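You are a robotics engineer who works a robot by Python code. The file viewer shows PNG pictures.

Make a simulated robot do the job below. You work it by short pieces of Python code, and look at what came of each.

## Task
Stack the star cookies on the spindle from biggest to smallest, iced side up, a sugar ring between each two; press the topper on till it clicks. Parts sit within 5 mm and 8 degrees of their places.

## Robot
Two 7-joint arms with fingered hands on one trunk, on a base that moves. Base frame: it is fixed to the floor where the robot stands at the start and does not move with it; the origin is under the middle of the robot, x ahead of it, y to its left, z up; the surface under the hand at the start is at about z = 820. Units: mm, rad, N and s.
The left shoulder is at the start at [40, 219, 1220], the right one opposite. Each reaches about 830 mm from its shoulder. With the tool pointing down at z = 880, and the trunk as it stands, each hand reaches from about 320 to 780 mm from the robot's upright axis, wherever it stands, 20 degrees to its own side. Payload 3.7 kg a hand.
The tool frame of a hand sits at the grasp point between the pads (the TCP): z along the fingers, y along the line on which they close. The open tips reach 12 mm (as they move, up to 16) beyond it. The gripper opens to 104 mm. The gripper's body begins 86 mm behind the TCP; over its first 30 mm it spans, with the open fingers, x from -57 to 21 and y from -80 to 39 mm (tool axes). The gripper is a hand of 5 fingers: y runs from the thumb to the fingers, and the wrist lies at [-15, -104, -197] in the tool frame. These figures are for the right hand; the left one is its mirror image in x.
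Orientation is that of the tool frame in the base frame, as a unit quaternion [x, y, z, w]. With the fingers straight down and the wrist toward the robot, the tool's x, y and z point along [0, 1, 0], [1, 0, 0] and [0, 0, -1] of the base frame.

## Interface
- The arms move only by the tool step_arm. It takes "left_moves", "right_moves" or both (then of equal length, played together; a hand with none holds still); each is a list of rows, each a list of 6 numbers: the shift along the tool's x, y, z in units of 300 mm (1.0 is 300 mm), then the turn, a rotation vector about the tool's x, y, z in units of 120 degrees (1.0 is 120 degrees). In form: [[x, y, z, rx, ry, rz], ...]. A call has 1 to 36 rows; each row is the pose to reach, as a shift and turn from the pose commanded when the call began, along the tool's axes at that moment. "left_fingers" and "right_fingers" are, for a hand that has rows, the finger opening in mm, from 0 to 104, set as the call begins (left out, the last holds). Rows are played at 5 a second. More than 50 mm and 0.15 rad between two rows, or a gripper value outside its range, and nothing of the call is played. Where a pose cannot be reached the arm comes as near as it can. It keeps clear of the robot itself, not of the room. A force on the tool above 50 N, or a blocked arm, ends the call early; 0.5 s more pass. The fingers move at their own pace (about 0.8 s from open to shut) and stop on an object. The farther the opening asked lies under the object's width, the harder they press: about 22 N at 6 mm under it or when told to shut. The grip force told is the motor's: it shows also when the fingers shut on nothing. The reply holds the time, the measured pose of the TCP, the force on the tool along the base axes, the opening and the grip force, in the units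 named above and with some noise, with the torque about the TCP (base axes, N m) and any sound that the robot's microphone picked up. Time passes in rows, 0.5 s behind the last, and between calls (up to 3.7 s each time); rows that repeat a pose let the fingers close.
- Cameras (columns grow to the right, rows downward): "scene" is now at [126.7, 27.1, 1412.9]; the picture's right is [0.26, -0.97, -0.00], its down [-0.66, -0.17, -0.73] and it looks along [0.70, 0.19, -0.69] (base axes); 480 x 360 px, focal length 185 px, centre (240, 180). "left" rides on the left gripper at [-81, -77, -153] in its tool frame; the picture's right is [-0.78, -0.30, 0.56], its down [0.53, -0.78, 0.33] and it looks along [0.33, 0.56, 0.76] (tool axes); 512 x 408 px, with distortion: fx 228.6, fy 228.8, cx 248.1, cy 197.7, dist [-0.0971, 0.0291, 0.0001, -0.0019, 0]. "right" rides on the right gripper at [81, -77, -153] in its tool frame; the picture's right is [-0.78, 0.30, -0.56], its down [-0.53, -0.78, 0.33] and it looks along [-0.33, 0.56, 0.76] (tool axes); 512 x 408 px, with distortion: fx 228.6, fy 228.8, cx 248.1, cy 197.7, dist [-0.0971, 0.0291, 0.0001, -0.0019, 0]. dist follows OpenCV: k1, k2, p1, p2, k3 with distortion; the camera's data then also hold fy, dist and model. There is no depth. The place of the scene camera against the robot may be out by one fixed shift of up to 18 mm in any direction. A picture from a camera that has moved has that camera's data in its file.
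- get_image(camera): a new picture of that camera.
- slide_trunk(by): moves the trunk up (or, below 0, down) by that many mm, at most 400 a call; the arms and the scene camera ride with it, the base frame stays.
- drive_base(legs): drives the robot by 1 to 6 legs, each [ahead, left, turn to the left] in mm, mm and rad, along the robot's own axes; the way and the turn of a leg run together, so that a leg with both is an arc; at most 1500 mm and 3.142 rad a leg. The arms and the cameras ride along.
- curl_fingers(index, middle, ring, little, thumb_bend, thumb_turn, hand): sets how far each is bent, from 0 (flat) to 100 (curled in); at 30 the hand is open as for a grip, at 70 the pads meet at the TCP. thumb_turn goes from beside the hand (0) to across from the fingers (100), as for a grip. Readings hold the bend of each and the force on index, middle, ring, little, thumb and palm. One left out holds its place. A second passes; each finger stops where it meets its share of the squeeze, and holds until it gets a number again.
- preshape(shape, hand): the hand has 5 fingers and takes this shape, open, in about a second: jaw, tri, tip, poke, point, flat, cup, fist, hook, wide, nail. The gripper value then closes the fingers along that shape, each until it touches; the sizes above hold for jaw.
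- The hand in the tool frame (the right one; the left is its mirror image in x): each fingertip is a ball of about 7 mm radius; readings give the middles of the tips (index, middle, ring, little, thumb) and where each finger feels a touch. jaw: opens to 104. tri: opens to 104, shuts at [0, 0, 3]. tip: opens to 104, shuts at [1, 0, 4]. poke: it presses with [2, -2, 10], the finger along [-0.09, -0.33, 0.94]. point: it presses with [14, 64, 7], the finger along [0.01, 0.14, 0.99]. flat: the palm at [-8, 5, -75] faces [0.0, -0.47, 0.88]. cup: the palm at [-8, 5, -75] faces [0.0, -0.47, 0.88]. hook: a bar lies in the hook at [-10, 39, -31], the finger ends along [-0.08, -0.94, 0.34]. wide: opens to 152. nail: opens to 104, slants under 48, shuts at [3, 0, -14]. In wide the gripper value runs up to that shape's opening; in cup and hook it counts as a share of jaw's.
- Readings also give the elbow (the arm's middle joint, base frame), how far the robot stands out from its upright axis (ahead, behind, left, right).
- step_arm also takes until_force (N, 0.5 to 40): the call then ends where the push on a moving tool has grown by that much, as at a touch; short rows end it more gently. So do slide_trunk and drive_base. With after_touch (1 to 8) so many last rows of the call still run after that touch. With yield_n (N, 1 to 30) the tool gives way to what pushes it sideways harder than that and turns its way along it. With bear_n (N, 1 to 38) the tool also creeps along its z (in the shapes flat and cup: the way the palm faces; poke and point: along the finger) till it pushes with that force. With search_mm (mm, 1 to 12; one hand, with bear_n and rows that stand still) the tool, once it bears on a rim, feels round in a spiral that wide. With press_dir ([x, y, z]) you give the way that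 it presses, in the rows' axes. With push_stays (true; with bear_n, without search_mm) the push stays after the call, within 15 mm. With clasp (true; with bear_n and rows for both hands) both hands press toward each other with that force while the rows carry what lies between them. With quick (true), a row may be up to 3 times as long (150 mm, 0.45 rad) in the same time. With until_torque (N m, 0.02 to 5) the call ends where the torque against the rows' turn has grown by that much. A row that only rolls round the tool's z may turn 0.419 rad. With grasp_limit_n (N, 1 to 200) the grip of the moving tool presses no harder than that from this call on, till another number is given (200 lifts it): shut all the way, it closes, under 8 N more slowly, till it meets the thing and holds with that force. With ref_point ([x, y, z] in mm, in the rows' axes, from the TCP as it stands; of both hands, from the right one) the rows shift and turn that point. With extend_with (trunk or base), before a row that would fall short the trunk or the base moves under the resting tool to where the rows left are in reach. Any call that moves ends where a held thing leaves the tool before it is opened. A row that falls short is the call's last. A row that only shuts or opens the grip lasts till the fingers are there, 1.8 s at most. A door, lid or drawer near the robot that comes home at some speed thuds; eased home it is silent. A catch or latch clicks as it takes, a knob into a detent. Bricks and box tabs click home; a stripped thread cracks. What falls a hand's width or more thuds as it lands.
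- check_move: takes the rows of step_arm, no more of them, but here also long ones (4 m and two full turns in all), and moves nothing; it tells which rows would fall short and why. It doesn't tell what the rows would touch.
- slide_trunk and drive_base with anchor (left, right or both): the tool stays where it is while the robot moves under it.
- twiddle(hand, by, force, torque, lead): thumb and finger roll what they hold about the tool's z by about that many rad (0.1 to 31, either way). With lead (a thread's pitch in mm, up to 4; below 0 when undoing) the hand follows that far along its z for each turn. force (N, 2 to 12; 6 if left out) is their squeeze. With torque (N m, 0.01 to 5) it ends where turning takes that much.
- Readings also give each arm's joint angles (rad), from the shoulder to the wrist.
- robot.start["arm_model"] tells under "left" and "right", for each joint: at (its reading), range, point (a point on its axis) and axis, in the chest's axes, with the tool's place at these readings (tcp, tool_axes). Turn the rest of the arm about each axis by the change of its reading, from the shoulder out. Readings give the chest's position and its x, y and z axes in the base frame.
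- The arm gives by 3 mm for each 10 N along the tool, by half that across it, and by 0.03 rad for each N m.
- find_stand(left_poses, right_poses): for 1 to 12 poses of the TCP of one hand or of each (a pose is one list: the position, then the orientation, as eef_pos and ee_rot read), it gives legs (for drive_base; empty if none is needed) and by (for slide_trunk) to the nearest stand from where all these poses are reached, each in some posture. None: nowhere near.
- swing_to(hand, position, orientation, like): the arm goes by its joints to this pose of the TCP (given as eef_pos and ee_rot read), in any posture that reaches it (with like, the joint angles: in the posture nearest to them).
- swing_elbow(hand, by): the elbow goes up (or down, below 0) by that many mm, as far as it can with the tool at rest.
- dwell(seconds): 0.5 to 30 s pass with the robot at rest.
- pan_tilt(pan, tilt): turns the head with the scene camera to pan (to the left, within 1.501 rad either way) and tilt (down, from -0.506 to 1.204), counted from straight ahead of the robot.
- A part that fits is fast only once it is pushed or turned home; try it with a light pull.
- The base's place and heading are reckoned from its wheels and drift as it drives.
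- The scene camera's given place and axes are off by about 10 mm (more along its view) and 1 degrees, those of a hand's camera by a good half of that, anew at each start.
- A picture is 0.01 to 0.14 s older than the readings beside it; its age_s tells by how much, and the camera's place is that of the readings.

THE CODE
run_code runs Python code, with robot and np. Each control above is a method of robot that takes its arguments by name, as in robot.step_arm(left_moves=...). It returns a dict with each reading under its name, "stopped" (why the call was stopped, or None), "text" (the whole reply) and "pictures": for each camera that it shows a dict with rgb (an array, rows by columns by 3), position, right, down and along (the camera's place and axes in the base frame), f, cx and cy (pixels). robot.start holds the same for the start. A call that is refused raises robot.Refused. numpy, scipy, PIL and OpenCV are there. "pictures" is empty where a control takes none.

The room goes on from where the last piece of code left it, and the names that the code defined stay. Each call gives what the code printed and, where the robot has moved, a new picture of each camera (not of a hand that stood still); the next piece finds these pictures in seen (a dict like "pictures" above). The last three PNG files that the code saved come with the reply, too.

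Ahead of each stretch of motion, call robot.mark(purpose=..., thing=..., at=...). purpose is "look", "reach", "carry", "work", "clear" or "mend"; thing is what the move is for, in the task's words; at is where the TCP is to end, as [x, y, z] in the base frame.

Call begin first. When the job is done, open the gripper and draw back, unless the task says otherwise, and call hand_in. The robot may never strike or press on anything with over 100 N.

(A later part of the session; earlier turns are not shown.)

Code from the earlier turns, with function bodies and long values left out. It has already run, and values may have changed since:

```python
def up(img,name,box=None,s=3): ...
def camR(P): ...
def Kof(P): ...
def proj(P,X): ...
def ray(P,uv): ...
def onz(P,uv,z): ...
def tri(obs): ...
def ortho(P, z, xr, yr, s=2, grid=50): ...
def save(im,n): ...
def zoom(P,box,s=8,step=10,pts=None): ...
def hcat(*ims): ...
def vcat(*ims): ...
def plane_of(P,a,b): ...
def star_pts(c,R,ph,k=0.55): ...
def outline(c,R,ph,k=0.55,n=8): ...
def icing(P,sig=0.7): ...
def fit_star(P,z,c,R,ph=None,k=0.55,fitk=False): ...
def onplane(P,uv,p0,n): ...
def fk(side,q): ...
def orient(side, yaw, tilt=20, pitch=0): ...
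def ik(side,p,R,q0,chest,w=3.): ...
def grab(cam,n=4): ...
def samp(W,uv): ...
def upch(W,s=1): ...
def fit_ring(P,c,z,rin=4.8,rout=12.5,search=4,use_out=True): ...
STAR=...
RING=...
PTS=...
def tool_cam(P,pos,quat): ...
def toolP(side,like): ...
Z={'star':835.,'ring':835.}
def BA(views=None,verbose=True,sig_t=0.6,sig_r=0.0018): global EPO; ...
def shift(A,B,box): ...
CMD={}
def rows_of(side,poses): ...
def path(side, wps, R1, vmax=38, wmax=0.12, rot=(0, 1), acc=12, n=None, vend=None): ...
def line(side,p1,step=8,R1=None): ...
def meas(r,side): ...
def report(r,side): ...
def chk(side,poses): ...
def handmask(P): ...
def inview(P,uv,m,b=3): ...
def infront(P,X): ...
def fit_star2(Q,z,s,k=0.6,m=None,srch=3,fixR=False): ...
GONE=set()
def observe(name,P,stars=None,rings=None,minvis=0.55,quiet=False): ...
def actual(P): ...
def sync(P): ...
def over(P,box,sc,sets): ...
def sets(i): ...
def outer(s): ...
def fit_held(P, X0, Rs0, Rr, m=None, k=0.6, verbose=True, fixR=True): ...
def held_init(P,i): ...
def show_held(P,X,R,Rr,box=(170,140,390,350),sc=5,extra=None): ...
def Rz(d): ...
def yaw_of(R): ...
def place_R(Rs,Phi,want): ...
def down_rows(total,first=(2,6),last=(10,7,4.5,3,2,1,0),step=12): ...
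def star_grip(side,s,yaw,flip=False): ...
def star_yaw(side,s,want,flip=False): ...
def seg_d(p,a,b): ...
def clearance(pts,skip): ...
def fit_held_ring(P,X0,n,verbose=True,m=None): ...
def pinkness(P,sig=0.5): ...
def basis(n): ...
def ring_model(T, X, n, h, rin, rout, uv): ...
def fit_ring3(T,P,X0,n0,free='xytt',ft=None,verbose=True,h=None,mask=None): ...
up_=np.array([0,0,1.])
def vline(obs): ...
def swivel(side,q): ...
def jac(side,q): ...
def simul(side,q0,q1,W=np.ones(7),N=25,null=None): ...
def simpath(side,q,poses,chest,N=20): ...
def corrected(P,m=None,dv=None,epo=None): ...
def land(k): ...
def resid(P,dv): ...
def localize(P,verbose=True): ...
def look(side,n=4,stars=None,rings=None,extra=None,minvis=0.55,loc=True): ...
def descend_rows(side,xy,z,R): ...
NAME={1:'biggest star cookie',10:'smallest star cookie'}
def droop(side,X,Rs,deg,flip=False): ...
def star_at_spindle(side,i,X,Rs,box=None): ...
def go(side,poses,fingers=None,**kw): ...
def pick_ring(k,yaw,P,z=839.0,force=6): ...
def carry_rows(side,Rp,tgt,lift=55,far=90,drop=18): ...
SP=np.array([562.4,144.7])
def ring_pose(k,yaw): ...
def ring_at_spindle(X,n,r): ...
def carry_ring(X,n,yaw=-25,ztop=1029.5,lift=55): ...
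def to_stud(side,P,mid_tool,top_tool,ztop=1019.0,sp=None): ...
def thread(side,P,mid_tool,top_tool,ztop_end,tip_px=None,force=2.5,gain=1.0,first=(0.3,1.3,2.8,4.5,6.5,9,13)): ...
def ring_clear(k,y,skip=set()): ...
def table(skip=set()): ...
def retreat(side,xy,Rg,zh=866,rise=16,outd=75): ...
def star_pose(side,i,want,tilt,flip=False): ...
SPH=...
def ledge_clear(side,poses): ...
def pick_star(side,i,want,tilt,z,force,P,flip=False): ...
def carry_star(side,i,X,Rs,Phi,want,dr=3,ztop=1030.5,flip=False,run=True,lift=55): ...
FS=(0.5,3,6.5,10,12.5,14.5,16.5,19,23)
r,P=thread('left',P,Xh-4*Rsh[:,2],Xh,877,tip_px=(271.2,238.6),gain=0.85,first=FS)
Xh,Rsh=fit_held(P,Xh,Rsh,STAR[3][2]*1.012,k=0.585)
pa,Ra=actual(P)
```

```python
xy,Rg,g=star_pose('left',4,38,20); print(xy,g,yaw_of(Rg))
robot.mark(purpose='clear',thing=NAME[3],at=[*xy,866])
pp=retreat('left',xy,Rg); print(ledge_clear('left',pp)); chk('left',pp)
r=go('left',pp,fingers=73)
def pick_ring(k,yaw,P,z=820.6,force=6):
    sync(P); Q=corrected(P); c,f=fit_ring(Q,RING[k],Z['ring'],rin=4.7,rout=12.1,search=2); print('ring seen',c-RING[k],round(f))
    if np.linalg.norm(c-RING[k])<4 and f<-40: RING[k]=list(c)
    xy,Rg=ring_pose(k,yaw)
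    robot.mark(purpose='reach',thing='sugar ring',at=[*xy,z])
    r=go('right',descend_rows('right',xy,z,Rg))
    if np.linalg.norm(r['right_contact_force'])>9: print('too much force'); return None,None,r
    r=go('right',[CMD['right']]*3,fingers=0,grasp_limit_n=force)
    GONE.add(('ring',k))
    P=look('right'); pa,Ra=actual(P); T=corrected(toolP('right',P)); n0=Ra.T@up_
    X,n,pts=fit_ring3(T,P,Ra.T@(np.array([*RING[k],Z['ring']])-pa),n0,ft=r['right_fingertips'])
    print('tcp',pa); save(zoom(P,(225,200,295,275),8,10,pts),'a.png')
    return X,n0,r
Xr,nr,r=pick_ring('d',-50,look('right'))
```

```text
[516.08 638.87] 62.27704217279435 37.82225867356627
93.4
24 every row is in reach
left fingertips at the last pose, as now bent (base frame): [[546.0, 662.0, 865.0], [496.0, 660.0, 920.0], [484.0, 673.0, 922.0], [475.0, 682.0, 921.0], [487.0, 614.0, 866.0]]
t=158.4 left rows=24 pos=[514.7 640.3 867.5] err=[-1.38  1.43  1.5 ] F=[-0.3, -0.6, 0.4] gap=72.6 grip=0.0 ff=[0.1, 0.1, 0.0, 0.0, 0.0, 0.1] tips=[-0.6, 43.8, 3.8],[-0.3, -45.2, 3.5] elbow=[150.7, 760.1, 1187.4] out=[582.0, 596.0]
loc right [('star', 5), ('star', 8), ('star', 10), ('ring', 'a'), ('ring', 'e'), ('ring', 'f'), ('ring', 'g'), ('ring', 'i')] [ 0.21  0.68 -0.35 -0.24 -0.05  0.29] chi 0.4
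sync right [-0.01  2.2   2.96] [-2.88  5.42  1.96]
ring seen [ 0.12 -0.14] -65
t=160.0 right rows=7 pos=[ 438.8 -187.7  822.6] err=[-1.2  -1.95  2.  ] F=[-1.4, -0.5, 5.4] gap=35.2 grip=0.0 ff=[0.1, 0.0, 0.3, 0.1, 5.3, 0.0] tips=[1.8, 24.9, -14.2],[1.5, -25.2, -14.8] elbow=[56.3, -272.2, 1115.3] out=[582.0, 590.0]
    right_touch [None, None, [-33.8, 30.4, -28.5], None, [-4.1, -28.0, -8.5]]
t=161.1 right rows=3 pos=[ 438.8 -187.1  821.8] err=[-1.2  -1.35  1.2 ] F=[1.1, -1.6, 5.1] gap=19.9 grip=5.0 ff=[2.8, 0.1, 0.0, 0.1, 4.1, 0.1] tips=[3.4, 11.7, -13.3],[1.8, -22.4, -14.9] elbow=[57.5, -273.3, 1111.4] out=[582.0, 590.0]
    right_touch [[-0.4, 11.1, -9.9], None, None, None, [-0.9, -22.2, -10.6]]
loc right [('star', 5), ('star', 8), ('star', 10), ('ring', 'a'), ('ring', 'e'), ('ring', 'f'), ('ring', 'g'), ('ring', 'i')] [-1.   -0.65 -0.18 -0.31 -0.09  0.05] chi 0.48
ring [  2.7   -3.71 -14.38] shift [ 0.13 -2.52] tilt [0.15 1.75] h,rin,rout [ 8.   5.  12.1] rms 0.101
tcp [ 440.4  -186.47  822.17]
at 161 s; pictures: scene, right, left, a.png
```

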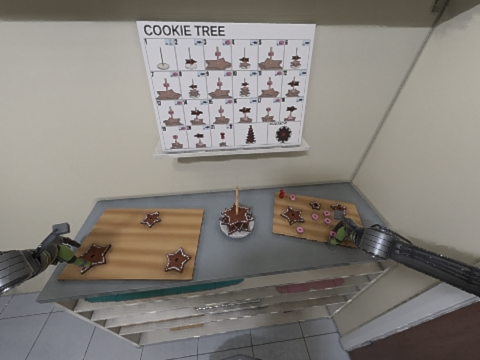

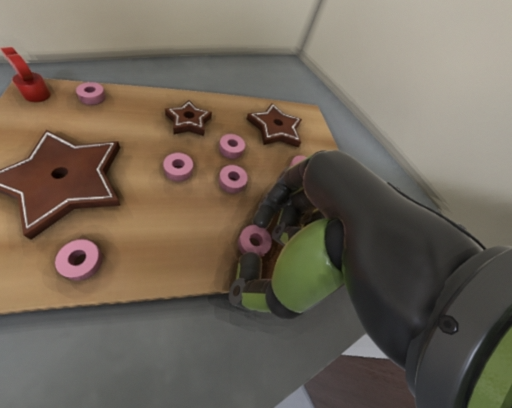

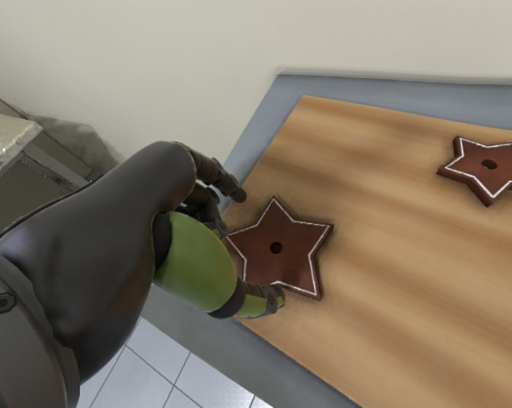

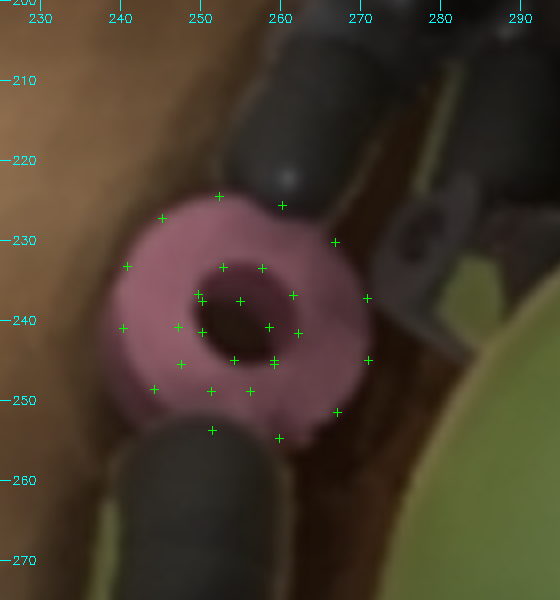

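```python
p,Rc=CMD['right']
robot.mark(purpose='carry',thing='sugar ring',at=[564,148,875])
r=go('right',[(p+[0,0,dz],Rc) for dz in (0.8,1.2,1.4,1.6,3,8,15,21,24)],fingers=0)
P=look('right'); T=corrected(toolP('right',P)); Xr,n_,pts=fit_ring3(T,P,Xr,nr,ft=r['right_fingertips'])
save(zoom(P,(225,200,295,275),8,10,pts),'a.png')
```

```text
t=163.9 right rows=9 pos=[ 440.2 -186.6  843.2] err=[ 0.2  -0.85 -1.4 ] F=[-0.2, -1.0, 0.3] gap=18.6 grip=3.4 ff=[3.6, 0.0, 0.1, 0.1, 3.6, 0.0] tips=[2.8, 12.9, -12.6],[3.1, -21.3, -15.6] elbow=[57.3, -278.5, 1133.6] out=[582.0, 595.0]
    right_touch [[1.9, 7.4, -11.2], None, None, None, [1.7, -13.6, -13.6]]
loc right [('star', 5), ('star', 8), ('star', 10), ('ring', 'a'), ('ring', 'e'), ('ring', 'f'), ('ring', 'g'), ('ring', 'i')] [-1.7   1.67  0.45 -0.02 -0.06  0.45] chi 0.65
ring [  3.09  -3.15 -14.22] shift [-0.42  0.56] tilt [-3.96 -3.15] h,rin,rout [ 8.   5.  12.1] rms 0.14
at 164 s; pictures: scene, right, a.png
```

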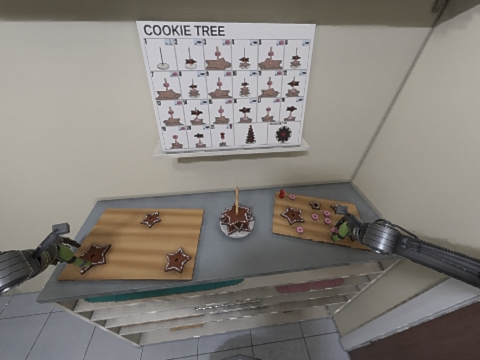

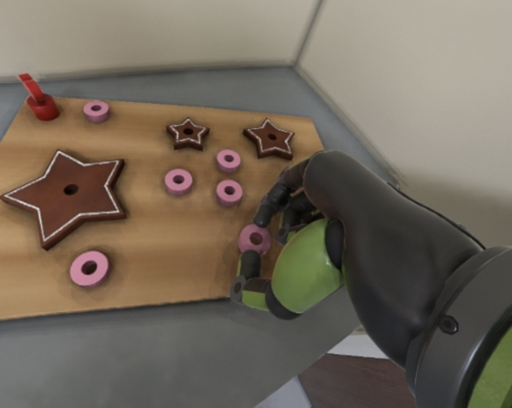

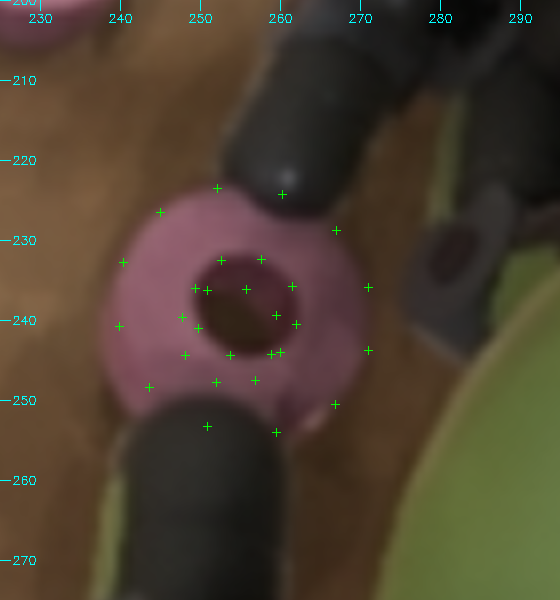

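```python
TOP=881.3; sync(P)
P,Xr,nr2=carry_ring(Xr,nr,lift=30,ztop=1029)
```

```text
sync right [ 0.86 -1.06 -0.87] [-3.7   3.91  1.77]
t=169.1 right rows=20 pos=[ 562.3  145.9 1014.4] err=[-4.11  0.36 -0.29] F=[0.5, -1.0, 0.4] gap=18.5 grip=3.4 ff=[3.4, 0.1, 0.0, 0.1, 3.4, 0.1] tips=[3.2, 13.0, -13.7],[3.1, -21.3, -15.6] elbow=[282.3, -106.0, 1063.5] out=[584.0, 422.0]
    right_touch [[2.5, 8.2, -12.0], None, None, None, [2.0, -14.1, -13.4]]
loc right [] [0. 0. 0. 0. 0. 0.] chi 0.0
ring [  3.2   -2.77 -14.17] shift [-0.11  0.38] tilt [0.79 3.93] h,rin,rout [ 8.   5.  12.1] rms 0.051
tcp [ 563.41  145.92 1013.24] top [ 559.87  145.1  1027.58] mid [ 559.63  145.27 1023.59] SP [562.4 144.7] tip px [[252.88 238.77]] mid px [[254.18 240.03]]
at 169 s; pictures: scene, right, a.png
```

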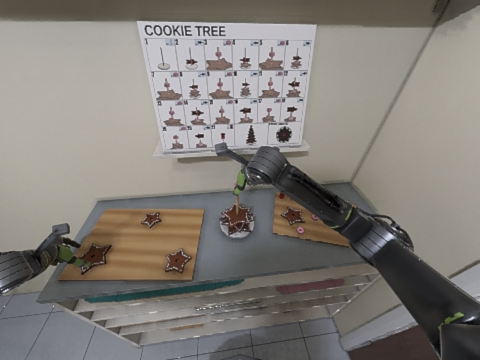

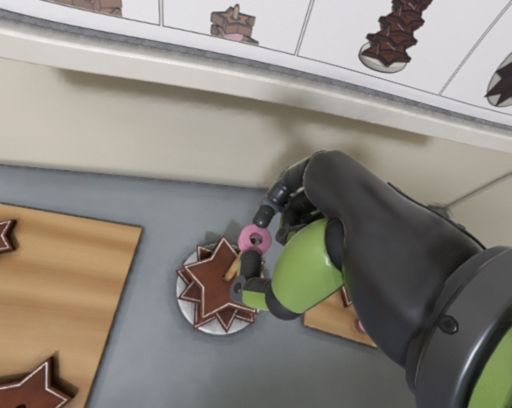

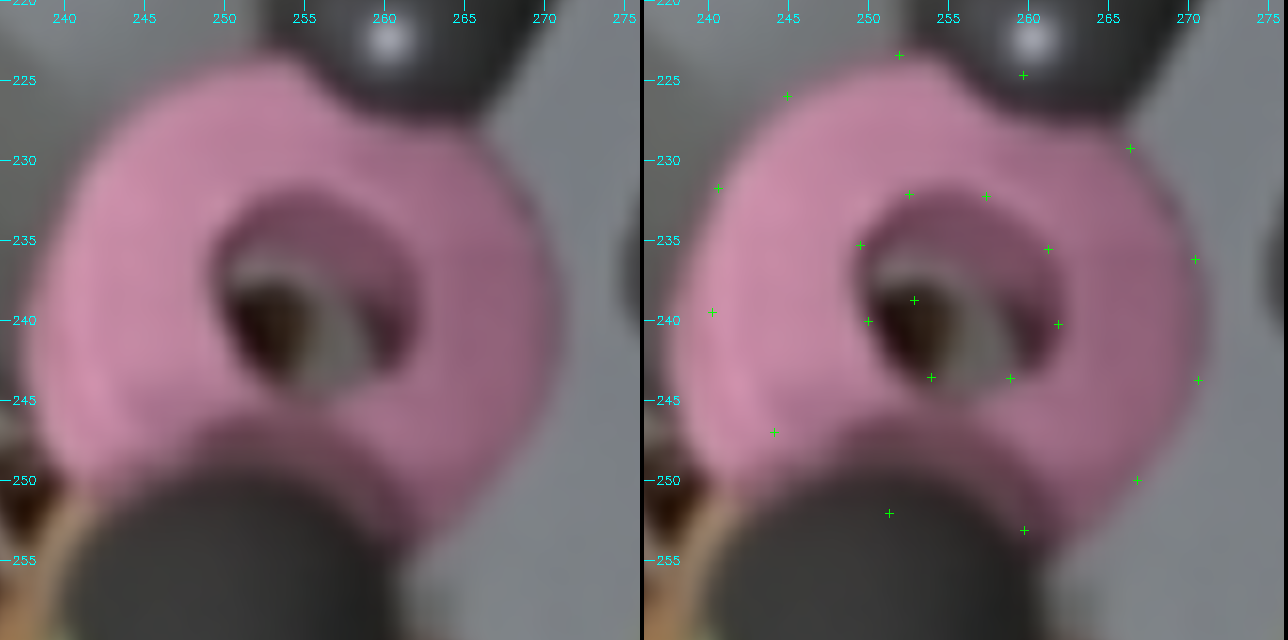

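```python
sp=onz(corrected(P),(253.0,239.3),PTS['tip'][2])[0,:2]; print(sp)
r=to_stud('right',P,Xr-4*nr,Xr,sp=sp)
P,Xr,nr2=ring_at_spindle(Xr,nr,r)
```

```text
[561.96 144.67]
sync right [-3.    0.38 -1.45] [-4.76  5.92 -3.53]
t=170.3 right rows=5 pos=[ 565.8  144.5 1005.6] err=[ 0.29 -0.98  0.94] F=[0.0, 0.0, 0.4] gap=18.5 grip=2.4 ff=[3.4, 0.0, 0.0, 0.1, 3.5, 0.1] tips=[3.2, 13.0, -13.7],[3.1, -21.3, -15.6] elbow=[277.4, -107.3, 1055.1] out=[584.0, 422.0]
    right_touch [[1.9, 8.5, -11.8], None, None, None, [2.3, -13.9, -13.5]]
loc right [] [0. 0. 0. 0. 0. 0.] chi 0.0
ring [  3.31  -3.02 -14.13] shift [-0.12 -0.25] tilt [-0.88 -0.62] h,rin,rout [ 8.   5.  12.1] rms 0.066
tcp [ 567.54  145.72 1004.68] top [ 563.85  145.11 1019.02] mid [ 563.84  145.04 1015.02] SP [562.4 144.7] tip px [[256.24 239.89]] mid px [[254.2  239.95]]
at 170 s; pictures: scene, right, a.png
```

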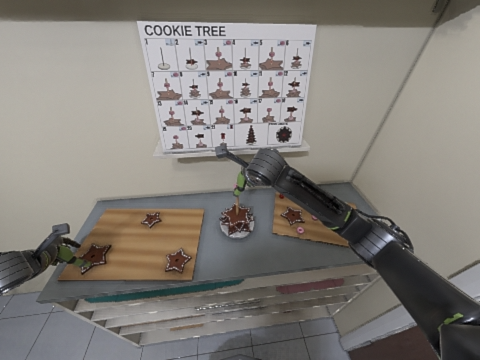

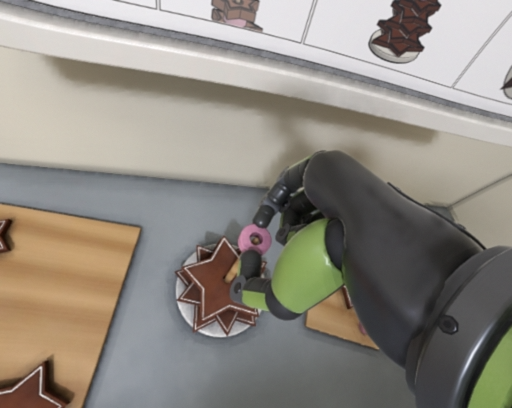

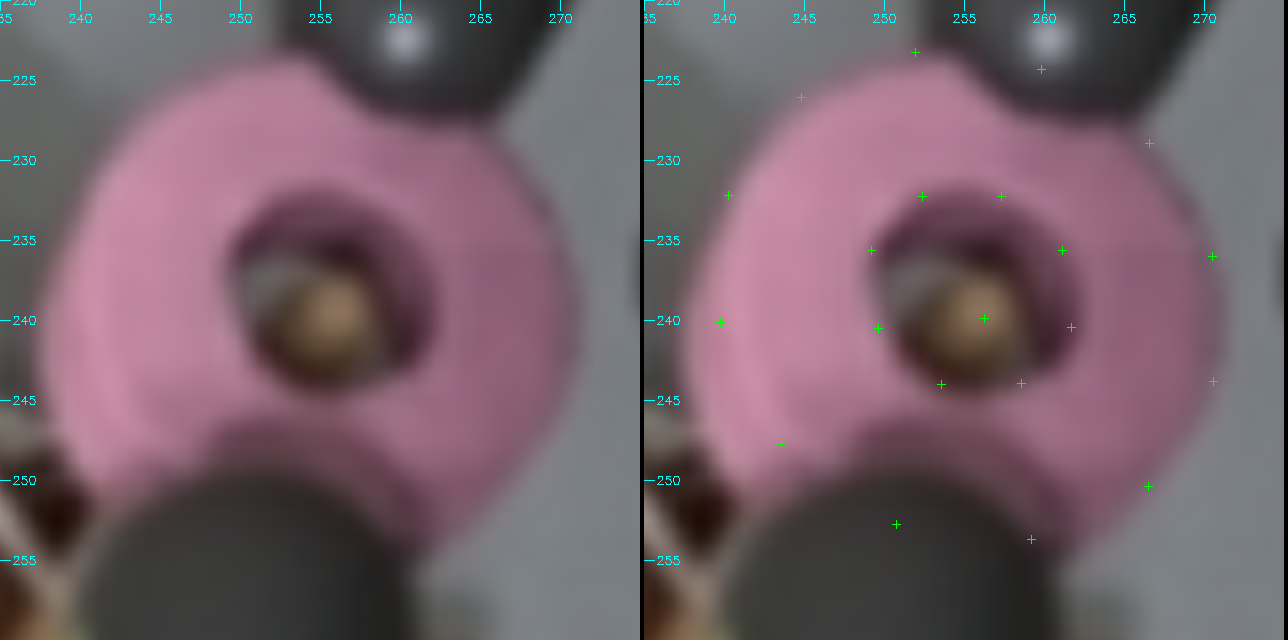

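```python
r,P=thread('right',P,Xr-2*nr,Xr,886,tip_px=(256.0,239.2),gain=0.7)
```

```text
sync right [2.02 0.23 0.02] [-4.78  6.92 -3.47]
spindle [562.94 144.8 ] correction [-0.62 -0.22] top z 1019.0197045763631
t=177.8 right rows=23 pos=[565.6 145.2 873.4] err=[-1.32 -0.3   1.74] F=[-0.2, 0.1, 1.4] gap=18.3 grip=3.8 ff=[3.8, 0.1, 0.0, 0.0, 3.7, 0.1] tips=[3.3, 12.5, -12.9],[3.1, -21.3, -15.6] elbow=[237.0, -108.3, 1011.8] out=[584.0, 425.0]
    right_touch [[2.2, 9.0, -11.6], None, None, None, [2.7, -15.3, -13.8]]
   STOP stopped in row 23 (right hand): the force on the tool changed by as much as was asked; the
loc right [] [0. 0. 0. 0. 0. 0.] chi 0.0
sync right [ 1.16 -0.6   1.09] [-6.01  6.17 -3.57]
top now [563.06 144.01 888.83]
at 178 s; pictures: scene, right
```

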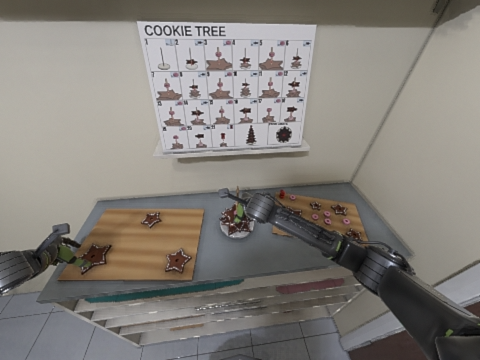

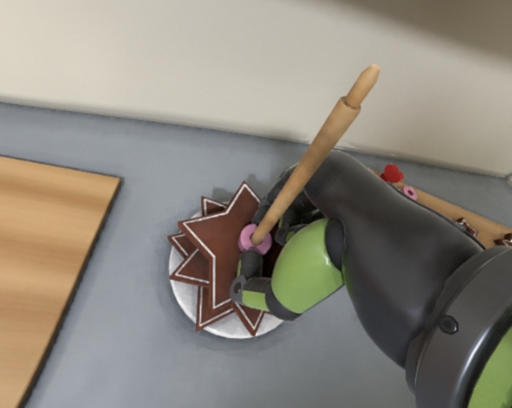

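```python
xy,Rg=ring_pose('i',-18); p,Rc=CMD['right']; out=Rz(-25)@np.array([0,-1.,0])
pp0=[(p+[0,0,.6],Rc),(p+[0,0,1.8],Rc)]; CMD['right']=pp0[-1]
pp=pp0+path('right',[p+[0,0,18],p+[0,0,22]+22*out,[560,0,896],[590,-110,888],[xy[0]-3,xy[1]-3,872],[*xy,848]],Rg,rot=(0.2,1),acc=12,vmax=42); CMD['right']=(p,Rc)
def topper_clear(poses):
    Tp=np.array([[655,-77,z] for z in (835,845,855,865)]); S=np.array([(2,25,-14,8),(2,38,-22,9),(3,42,-45,10),(1,-26,-15,9),(1,-49,-27,10),(-9,28,-34,9),(-25,28,-36,9)],float)
    return min((np.linalg.norm((q+S[:,:3]@R.T)[:,None]-Tp[None],axis=2)-S[:,3:4]-12).min() for q,R in poses)
print(ledge_clear('right',pp),topper_clear(pp)); chk('right',pp)
robot.mark(purpose='clear',thing='sugar ring',at=[*xy,848])
if ledge_clear('right',pp)>10 and topper_clear(pp)>12: r=go('right',pp,fingers=35)
```

```text
30.9 32.11238793989043
17 every row is in reach
right fingertips at the last pose, as now bent (base frame): [[652.0, -123.0, 862.0], [628.0, -143.0, 896.0], [620.0, -159.0, 897.0], [615.0, -170.0, 898.0], [619.0, -113.0, 864.0]]
t=182.3 right rows=17 pos=[ 640.  -117.4  847.1] err=[-0.84  0.02 -0.9 ] F=[-0.5, -0.6, -0.2] gap=35.9 grip=0.0 ff=[0.0, 0.0, 0.0, 0.0, 0.0, 0.0] tips=[2.3, 25.0, -14.4],[2.0, -25.9, -15.5] elbow=[219.9, -186.6, 1068.0] out=[583.0, 505.0]
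at 182 s; pictures: scene, right
```

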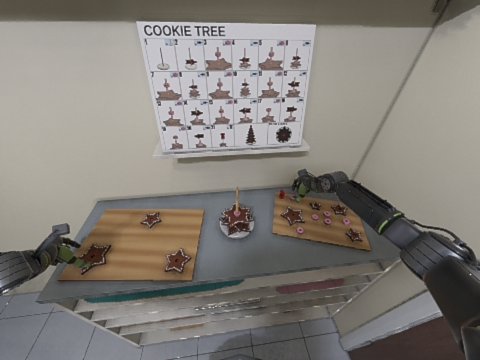

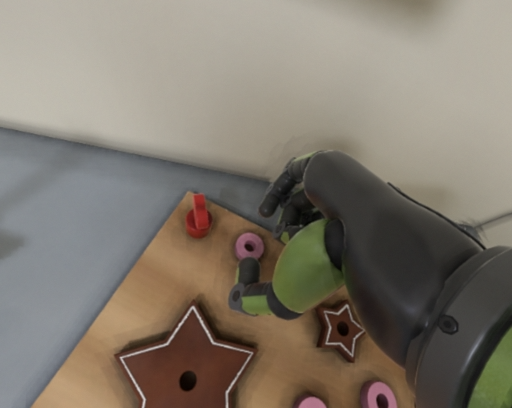

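```python
PT1=look('right',6)
PL=look('left')
Xh,Rsh,r=pick_star('left',4,38,20,837.6,8,PL)
```

```text
loc right [('star', 5), ('star', 10)] [-1.49  0.3  -0.05  0.23  0.11  0.11] chi 0.82
loc left [('star', 4), ('star', 7)] [-1.55 -0.86 -0.58  0.25  0.18  0.33] chi 0.62
sync left [0.22 1.27 1.57] [ 4.01 -2.36  1.56]
t=183.9 left rows=7 pos=[515.4 640.7 840.6] err=[-0.68  1.83  3.  ] F=[-0.4, 1.3, 5.7] gap=72.6 grip=0.0 ff=[0.1, 0.0, 0.1, 0.1, 6.4, 0.1] tips=[-0.6, 43.8, 3.8],[-0.3, -45.2, 3.5] elbow=[157.2, 751.6, 1173.7] out=[577.0, 505.0]
    left_touch [None, None, None, None, [5.5, -49.5, 10.5]]
t=185.6 left rows=5 pos=[515.3 638.6 840.3] err=[-0.78 -0.27  2.7 ] F=[-2.2, -0.5, 6.2] gap=55.1 grip=8.1 ff=[7.1, 0.0, 0.0, 0.0, 11.6, 0.0] tips=[-0.5, 29.8, 3.6],[-0.3, -41.3, 3.0] elbow=[160.1, 753.9, 1174.7] out=[577.0, 506.0]
    left_touch [[-0.6, 25.8, 5.3], None, None, None, [2.3, -39.8, 6.8]]
loc left [] [0. 0. 0. 0. 0. 0.] chi 0.0
held [-12.06  -4.76   7.02] shift [-2.75 -1.68  0.35] rot deg [-0.18  0.26  0.11] -34.1 0.67
tcp [516.17 638.12 839.85]
at 186 s; pictures: scene, left, a.png
```

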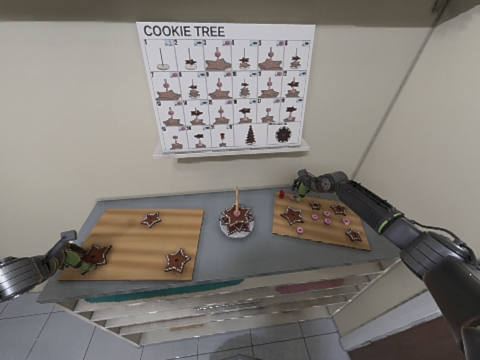

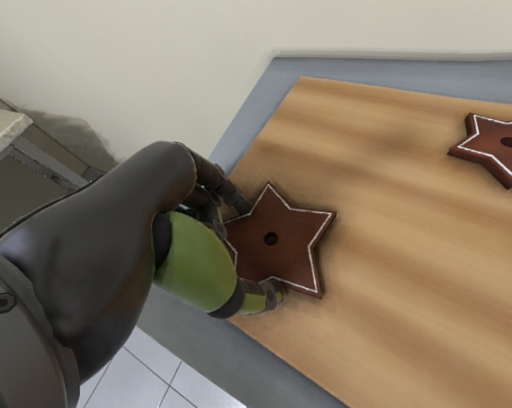

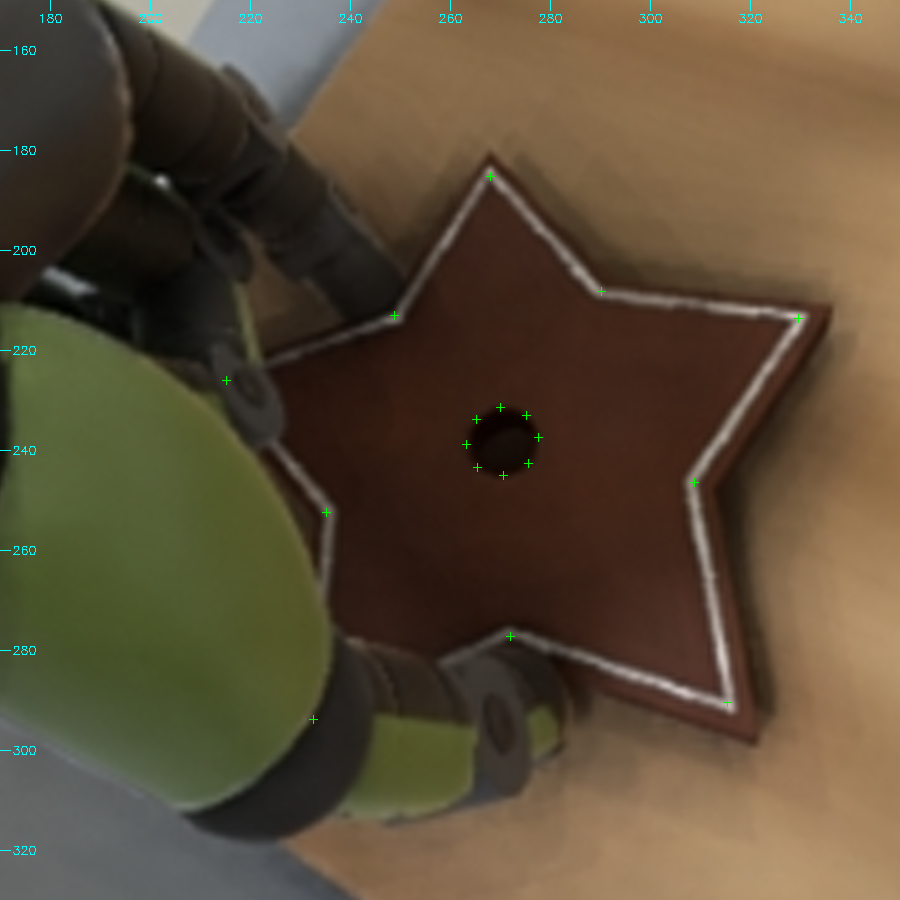

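```python
P,Xh,Rsh=carry_star('left',4,Xh,Rsh,34.5,52,dr=2.5,ztop=1031)
```

```text
yaw 52.4735743402205 ledge 38.2
26 every row is in reach
left fingertips at the last pose, as now bent (base frame): [[572.0, 179.0, 1029.0], [528.0, 170.0, 1077.0], [512.0, 178.0, 1078.0], [501.0, 185.0, 1079.0], [529.0, 123.0, 1029.0]]
t=191.3 left rows=26 pos=[ 553.1  155.7 1031.2] err=[-1.18 -1.21 -2.28] F=[0.5, 0.5, -0.3] gap=54.5 grip=8.1 ff=[8.1, 0.0, 0.1, 0.0, 8.1, 0.0] tips=[0.6, 31.2, 4.4],[-1.3, -39.5, 2.9] elbow=[355.1, 416.0, 1215.8] out=[275.0, 509.0]
    left_touch [[0.8, 26.9, 4.7], None, None, None, [-0.9, -34.1, 2.7]]
loc left [] [0. 0. 0. 0. 0. 0.] chi 0.0
held [-12.2   -3.36   7.58] shift [1.42 0.15 0.09] rot deg [0.42 0.51 0.49] -22.3 0.66
tcp [ 555.45  155.23 1030.92] hole [ 564.64  143.94 1028.57] mid [ 564.63  143.96 1024.57] normal [ 0.21 -0.29 57.3 ] phase 34.823393339279946 SP [562.4 144.7]
tip px [[269.56 243.03]]
at 191 s; pictures: scene, left, a.png
```

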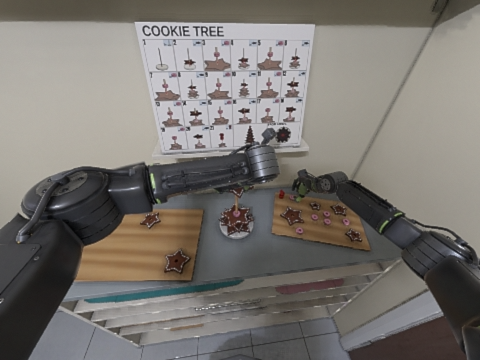

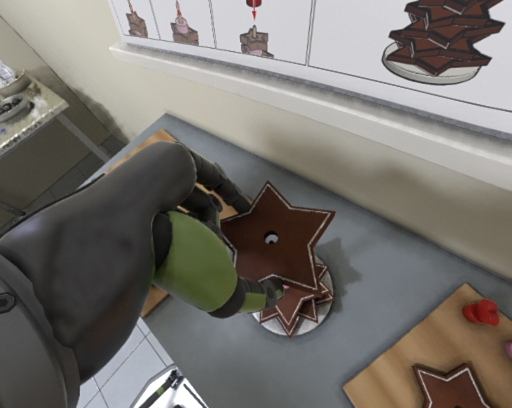

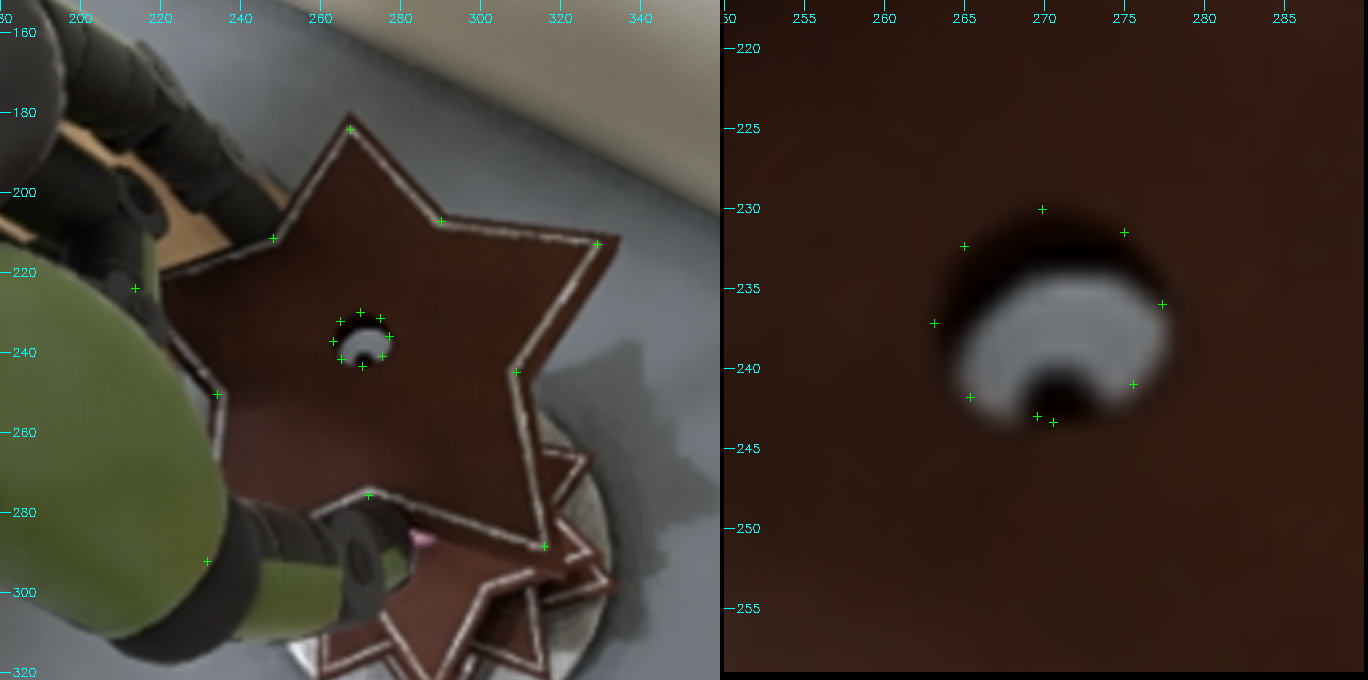

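```python
r,P=thread('left',P,Xh-4*Rsh[:,2],Xh,895,tip_px=(271.0,241.7),gain=0.85,first=FS)
Xh,Rsh=fit_held(P,Xh,Rsh,STAR[4][2]*1.012,k=0.585); pa,Ra=actual(P); print(pa+Ra@Xh,Ra@Rsh[:,2]*57.3)
```

```text
sync left [ 1.17 -1.68 -2.56] [ 4.28 -8.31 -2.95]
spindle [563.94 144.29] correction [-0.59  0.28] top z 1028.570438315589
t=198.7 left rows=24 pos=[552.6 154.7 901.4] err=[-2.26 -0.81  4.05] F=[-0.7, 0.2, 1.3] gap=53.3 grip=7.5 ff=[8.0, 0.1, 0.0, 0.0, 8.0, 0.0] tips=[0.6, 31.2, 4.4],[-0.3, -40.4, 3.5] elbow=[334.1, 405.5, 1116.1] out=[276.0, 509.0]
    left_touch [[-0.1, 27.0, 3.4], None, None, None, [1.4, -33.5, 2.8]]
   STOP stopped in row 24 (left hand): the force on the tool changed by as much as was asked; the 
loc left [('star', 7)] [-1.05 -0.1  -0.59 -0.41  0.29  0.61] chi 0.59
sync left [ 1.43  1.8  -0.12] [ 2.81 -2.44  3.61]
top now [563.28 145.26 898.9 ]
held [-12.12  -3.65   6.34] shift [-0.46  0.44  1.09] rot deg [-1.18  0.63 -0.93] -21.5 0.67
[562.66 145.35 899.99] [ 0.39  1.13 57.29]
at 199 s; pictures: scene, left
```

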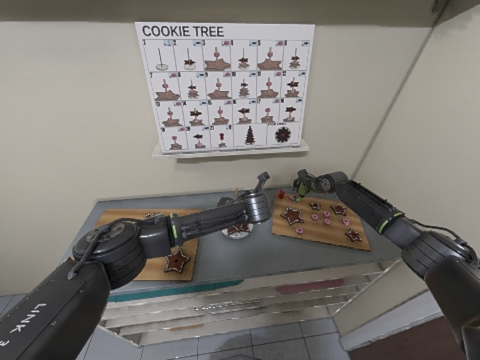

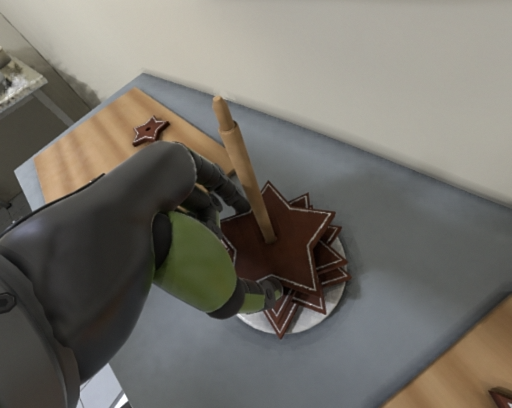

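```python
xy,Rg,g=star_pose('left',6,0,20); print(xy,g,yaw_of(Rg))
robot.mark(purpose='clear',thing=NAME[4],at=[*xy,866])
pp=retreat('left',xy,Rg); print(ledge_clear('left',pp)); chk('left',pp)
r=go('left',pp,fingers=63)
Xr,nr,r=pick_ring('i',-18,look('right'),z=821.2)
```

```text
[455.56 374.75] 50.774832511090494 0.6846144694916417
54.7
28 every row is in reach
left fingertips at the last pose, as now bent (base frame): [[485.0, 375.0, 863.0], [452.0, 404.0, 919.0], [449.0, 421.0, 920.0], [448.0, 434.0, 920.0], [414.0, 374.0, 864.0]]
t=205.2 left rows=28 pos=[455.1 375.4 868. ] err=[-0.46  0.65  2.  ] F=[-1.1, 0.6, 0.7] gap=63.5 grip=0.1 ff=[0.0, 0.1, 0.1, 0.0, 0.1, 0.0] tips=[-0.5, 38.8, 4.3],[-0.3, -40.4, 3.5] elbow=[236.2, 707.0, 1159.6] out=[531.0, 507.0]
loc right [('star', 5), ('star', 10)] [ 0.64  0.31  0.4   0.11  0.05 -0.08] chi 0.82
sync right [-1.15 -0.37 -0.68] [-0.67  6.06  3.28]
ring seen [0.12 0.18] -59
t=207.6 right rows=7 pos=[ 639.5 -117.   823. ] err=[-1.46  0.24  1.8 ] F=[0.3, -0.1, 0.2] gap=35.7 grip=0.0 ff=[0.0, 0.1, 0.0, 0.1, 1.3, 0.1] tips=[2.3, 25.0, -14.4],[0.4, -25.0, -14.9] elbow=[223.7, -178.0, 1058.1] out=[531.0, 497.0]
    right_touch [None, None, None, None, [-2.8, -28.2, -6.7]]
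t=209.3 right rows=3 pos=[ 639.6 -116.5  822.9] err=[-1.36  0.74  1.7 ] F=[-0.1, 1.7, 1.5] gap=17.7 grip=2.9 ff=[4.4, 0.0, 0.0, 0.1, 4.6, 0.0] tips=[2.8, 16.2, -12.3],[3.0, -18.1, -14.4] elbow=[224.0, -178.5, 1057.9] out=[531.0, 497.0]
    right_touch [[0.3, 11.7, -12.7], None, None, None, [3.3, -12.1, -14.0]]
loc right [] [0. 0. 0. 0. 0. 0.] chi 0.0
ring [  1.19  -0.31 -15.2 ] shift [1.53 0.65] tilt [-0.41  8.37] h,rin,rout [ 8.   5.  12.1] rms 0.077
tcp [ 641.47 -117.21  821.94]
at 209 s; pictures: scene, right, left, a.png
```

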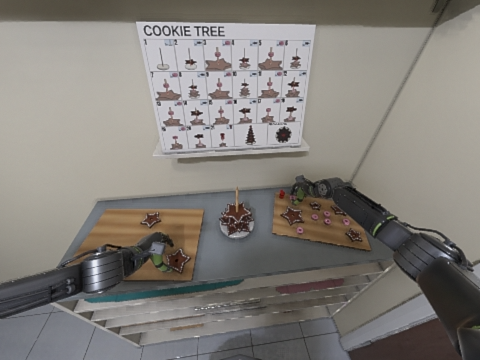

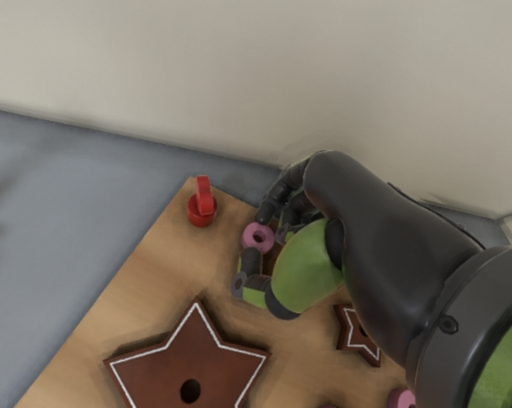

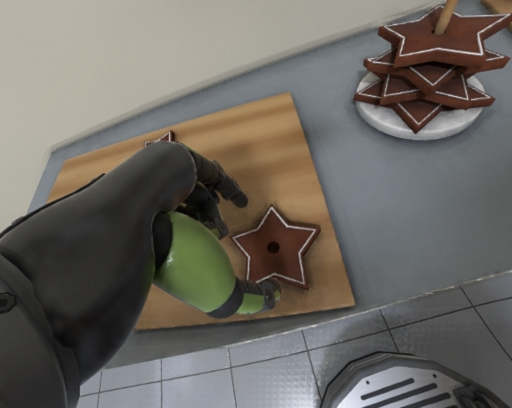

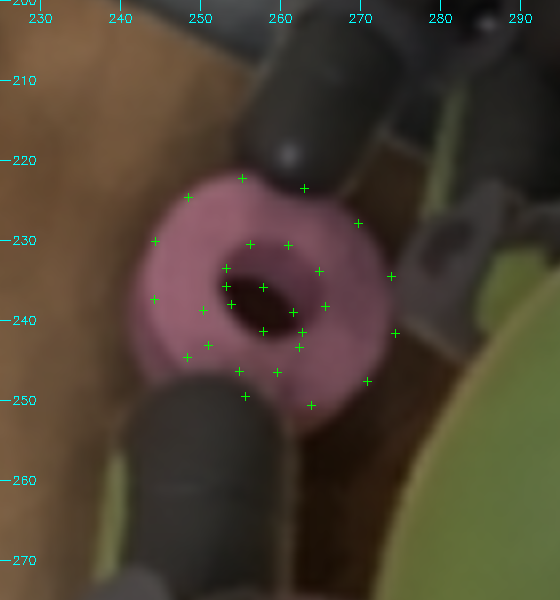

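```python
TOP=899.5
def carry_ring(X,n,yaw=-25,ztop=1029.5,lift=55,via=None):
    Rp=Rz(yaw-yaw_of(CMD['right'][1]))@CMD['right'][1]; tgt=np.array([*SP,ztop])-Rp@X+[1.0,0,0]
    pp=carry_rows('right',Rp,tgt,far=70,lift=lift) if via is None else path('right',via+[tgt+[-12,-70,14],tgt+[0,0,18],tgt+[0,0,9],tgt],Rp,rot=(0.08,0.88),acc=10,vmax=42)
    lc,tc=ledge_clear('right',pp),topper_clear(pp); print('ledge',lc,'topper',round(tc))
    if lc<8 or tc<10: return None,X,n
    robot.mark(purpose='carry',thing='sugar ring',at=[tgt[0],tgt[1],TOP+8-(Rp@X)[2]])
    r=go('right',pp)
    if r['stopped']: return None,X,n
    return ring_at_spindle(X,n,r)
p=CMD['right'][0]
P,Xr,nr2=carry_ring(Xr,nr,via=[p+[0,0,45],np.array([555,-90,915.])])
```

```text
ledge 10.6 topper 29
t=213.9 right rows=18 pos=[ 566.6  150.8 1014.4] err=[ 0.87  2.13 -0.57] F=[-0.3, -0.5, 0.3] gap=19.2 grip=2.6 ff=[3.5, 0.0, 0.1, 0.0, 3.6, 0.0] tips=[2.8, 15.2, -14.2],[1.9, -18.8, -15.0] elbow=[285.1, -114.7, 1077.0] out=[532.0, 431.0]
    right_touch [[1.3, 9.6, -13.1], None, None, None, [3.1, -13.0, -14.5]]
loc right [] [0. 0. 0. 0. 0. 0.] chi 0.0
ring [  1.51  -0.58 -15.07] shift [-0.34 -0.27] tilt [-1.95  5.67] h,rin,rout [ 8.   5.  12.1] rms 0.048
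tcp [ 567.06  149.72 1015.6 ] top [ 564.76  146.14 1030.15] mid [ 564.33  146.19 1026.17] SP [562.4 144.7] tip px [[257.36 244.08]] mid px [[257.59 238.51]]
at 214 s; pictures: scene, right, a.png
```

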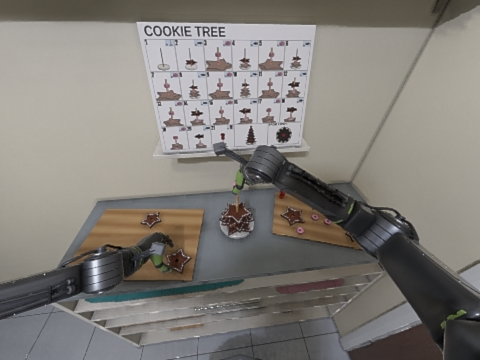

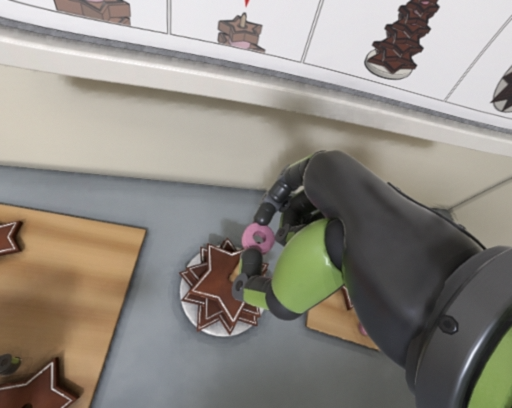

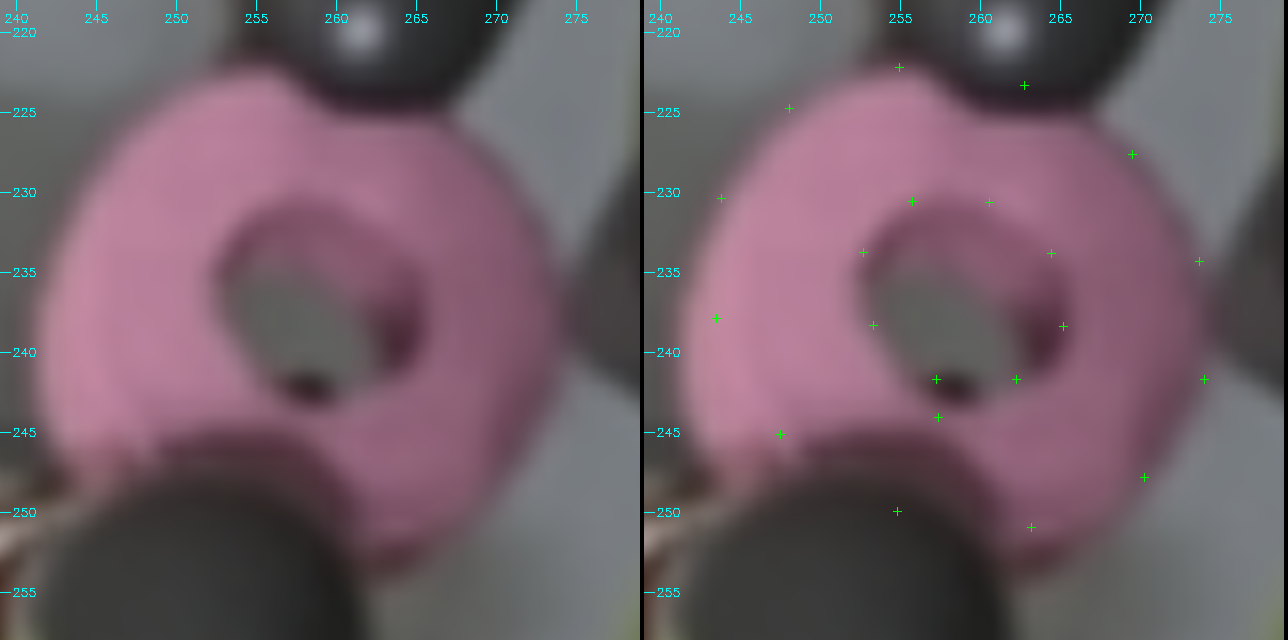

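```python
sp=onz(corrected(P),(258.1,242.7),PTS['tip'][2])[0,:2]; print(sp)
r=to_stud('right',P,Xr-4*nr2,Xr,sp=sp)
P,Xr,nr3=ring_at_spindle(Xr,nr,r)
```

```text
[563.51 143.93]
sync right [1.33 1.04 0.63] [0.5  7.16 5.92]
t=215.3 right rows=5 pos=[ 563.5  147.3 1006.2] err=[-2.74 -0.15  1.75] F=[0.0, -0.1, 0.6] gap=19.2 grip=2.5 ff=[3.6, 0.1, 0.0, 0.0, 3.5, 0.0] tips=[2.8, 15.2, -14.2],[1.9, -18.8, -15.0] elbow=[282.9, -118.7, 1072.5] out=[532.0, 434.0]
    right_touch [[1.4, 10.0, -12.9], None, None, None, [3.3, -12.8, -15.7]]
loc right [] [0. 0. 0. 0. 0. 0.] chi 0.0
ring [  1.46  -0.76 -15.09] shift [ 0.05 -0.19] tilt [-0.67 -0.05] h,rin,rout [ 8.   5.  12.1] rms 0.054
tcp [ 565.63  147.55 1005.32] top [ 563.13  144.   1019.87] mid [ 563.11  143.96 1015.87] SP [562.4 144.7] tip px [[257.85 237.7 ]] mid px [[257.61 238.26]]
at 215 s; pictures: scene, right, a.png
```

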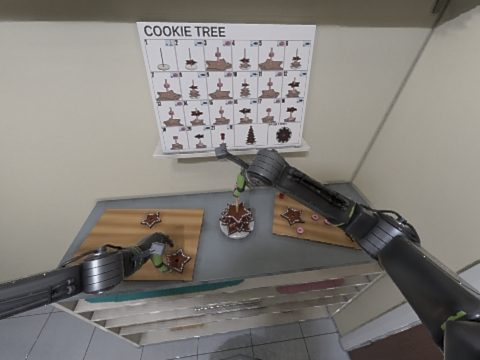

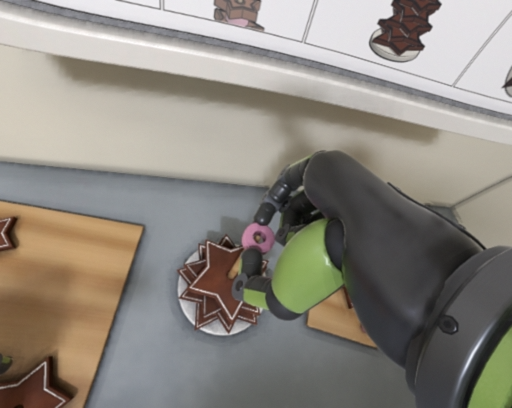

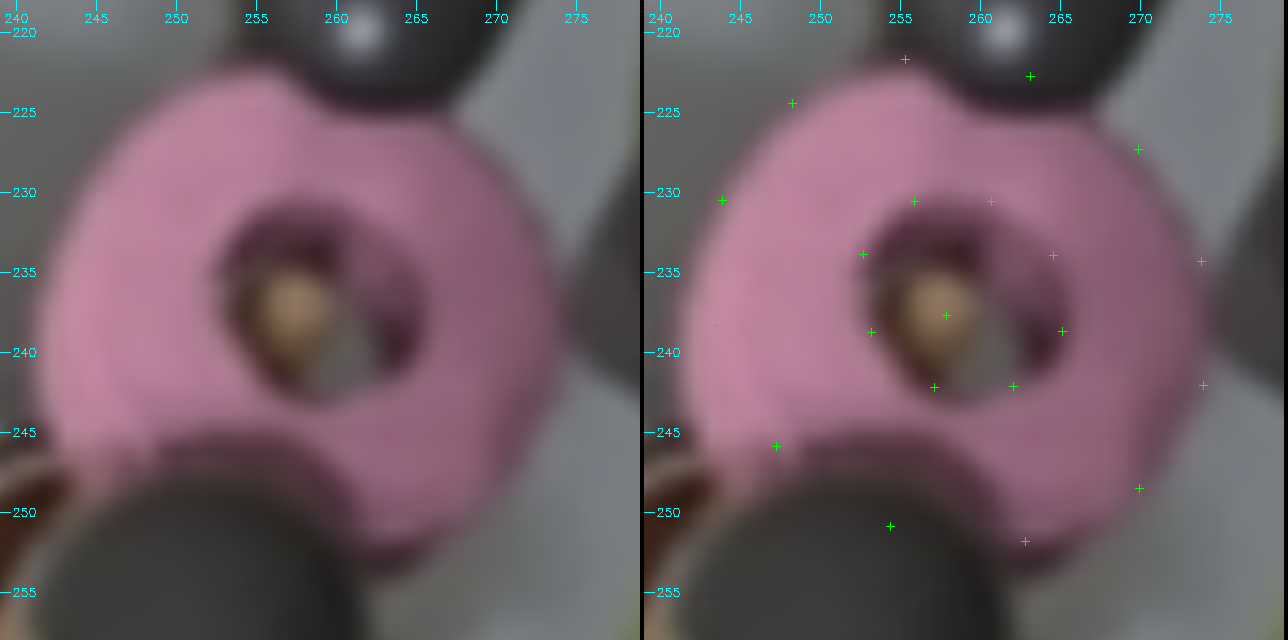

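```python
r,P=thread('right',P,Xr-4*nr2,Xr,904,tip_px=(257.6,237.0),gain=0.8)
```

```text
sync right [-0.61  0.1   0.87] [0.85 6.49 7.02]
spindle [562.96 144.81] correction [0.21 0.62] top z 1019.8689965098364
t=222.0 right rows=21 pos=[562.2 146.3 893.5] err=[-3.64 -1.86  4.05] F=[-0.4, -0.8, 1.6] gap=17.6 grip=4.1 ff=[4.1, 0.0, 0.1, 0.0, 4.4, 0.0] tips=[2.4, 14.4, -12.9],[2.7, -18.0, -14.8] elbow=[250.9, -120.2, 1033.5] out=[532.0, 436.0]
    right_touch [[1.6, 9.6, -13.8], None, None, None, [4.4, -12.6, -13.3]]
   STOP stopped in row 20 (right hand): the force on the tool changed by as much as was asked; the
loc right [] [0. 0. 0. 0. 0. 0.] chi 0.0
sync right [ 2.15  0.93 -1.17] [0.74 8.13 7.08]
top now [561.87 143.68 906.88]
at 222 s; pictures: scene, right
```

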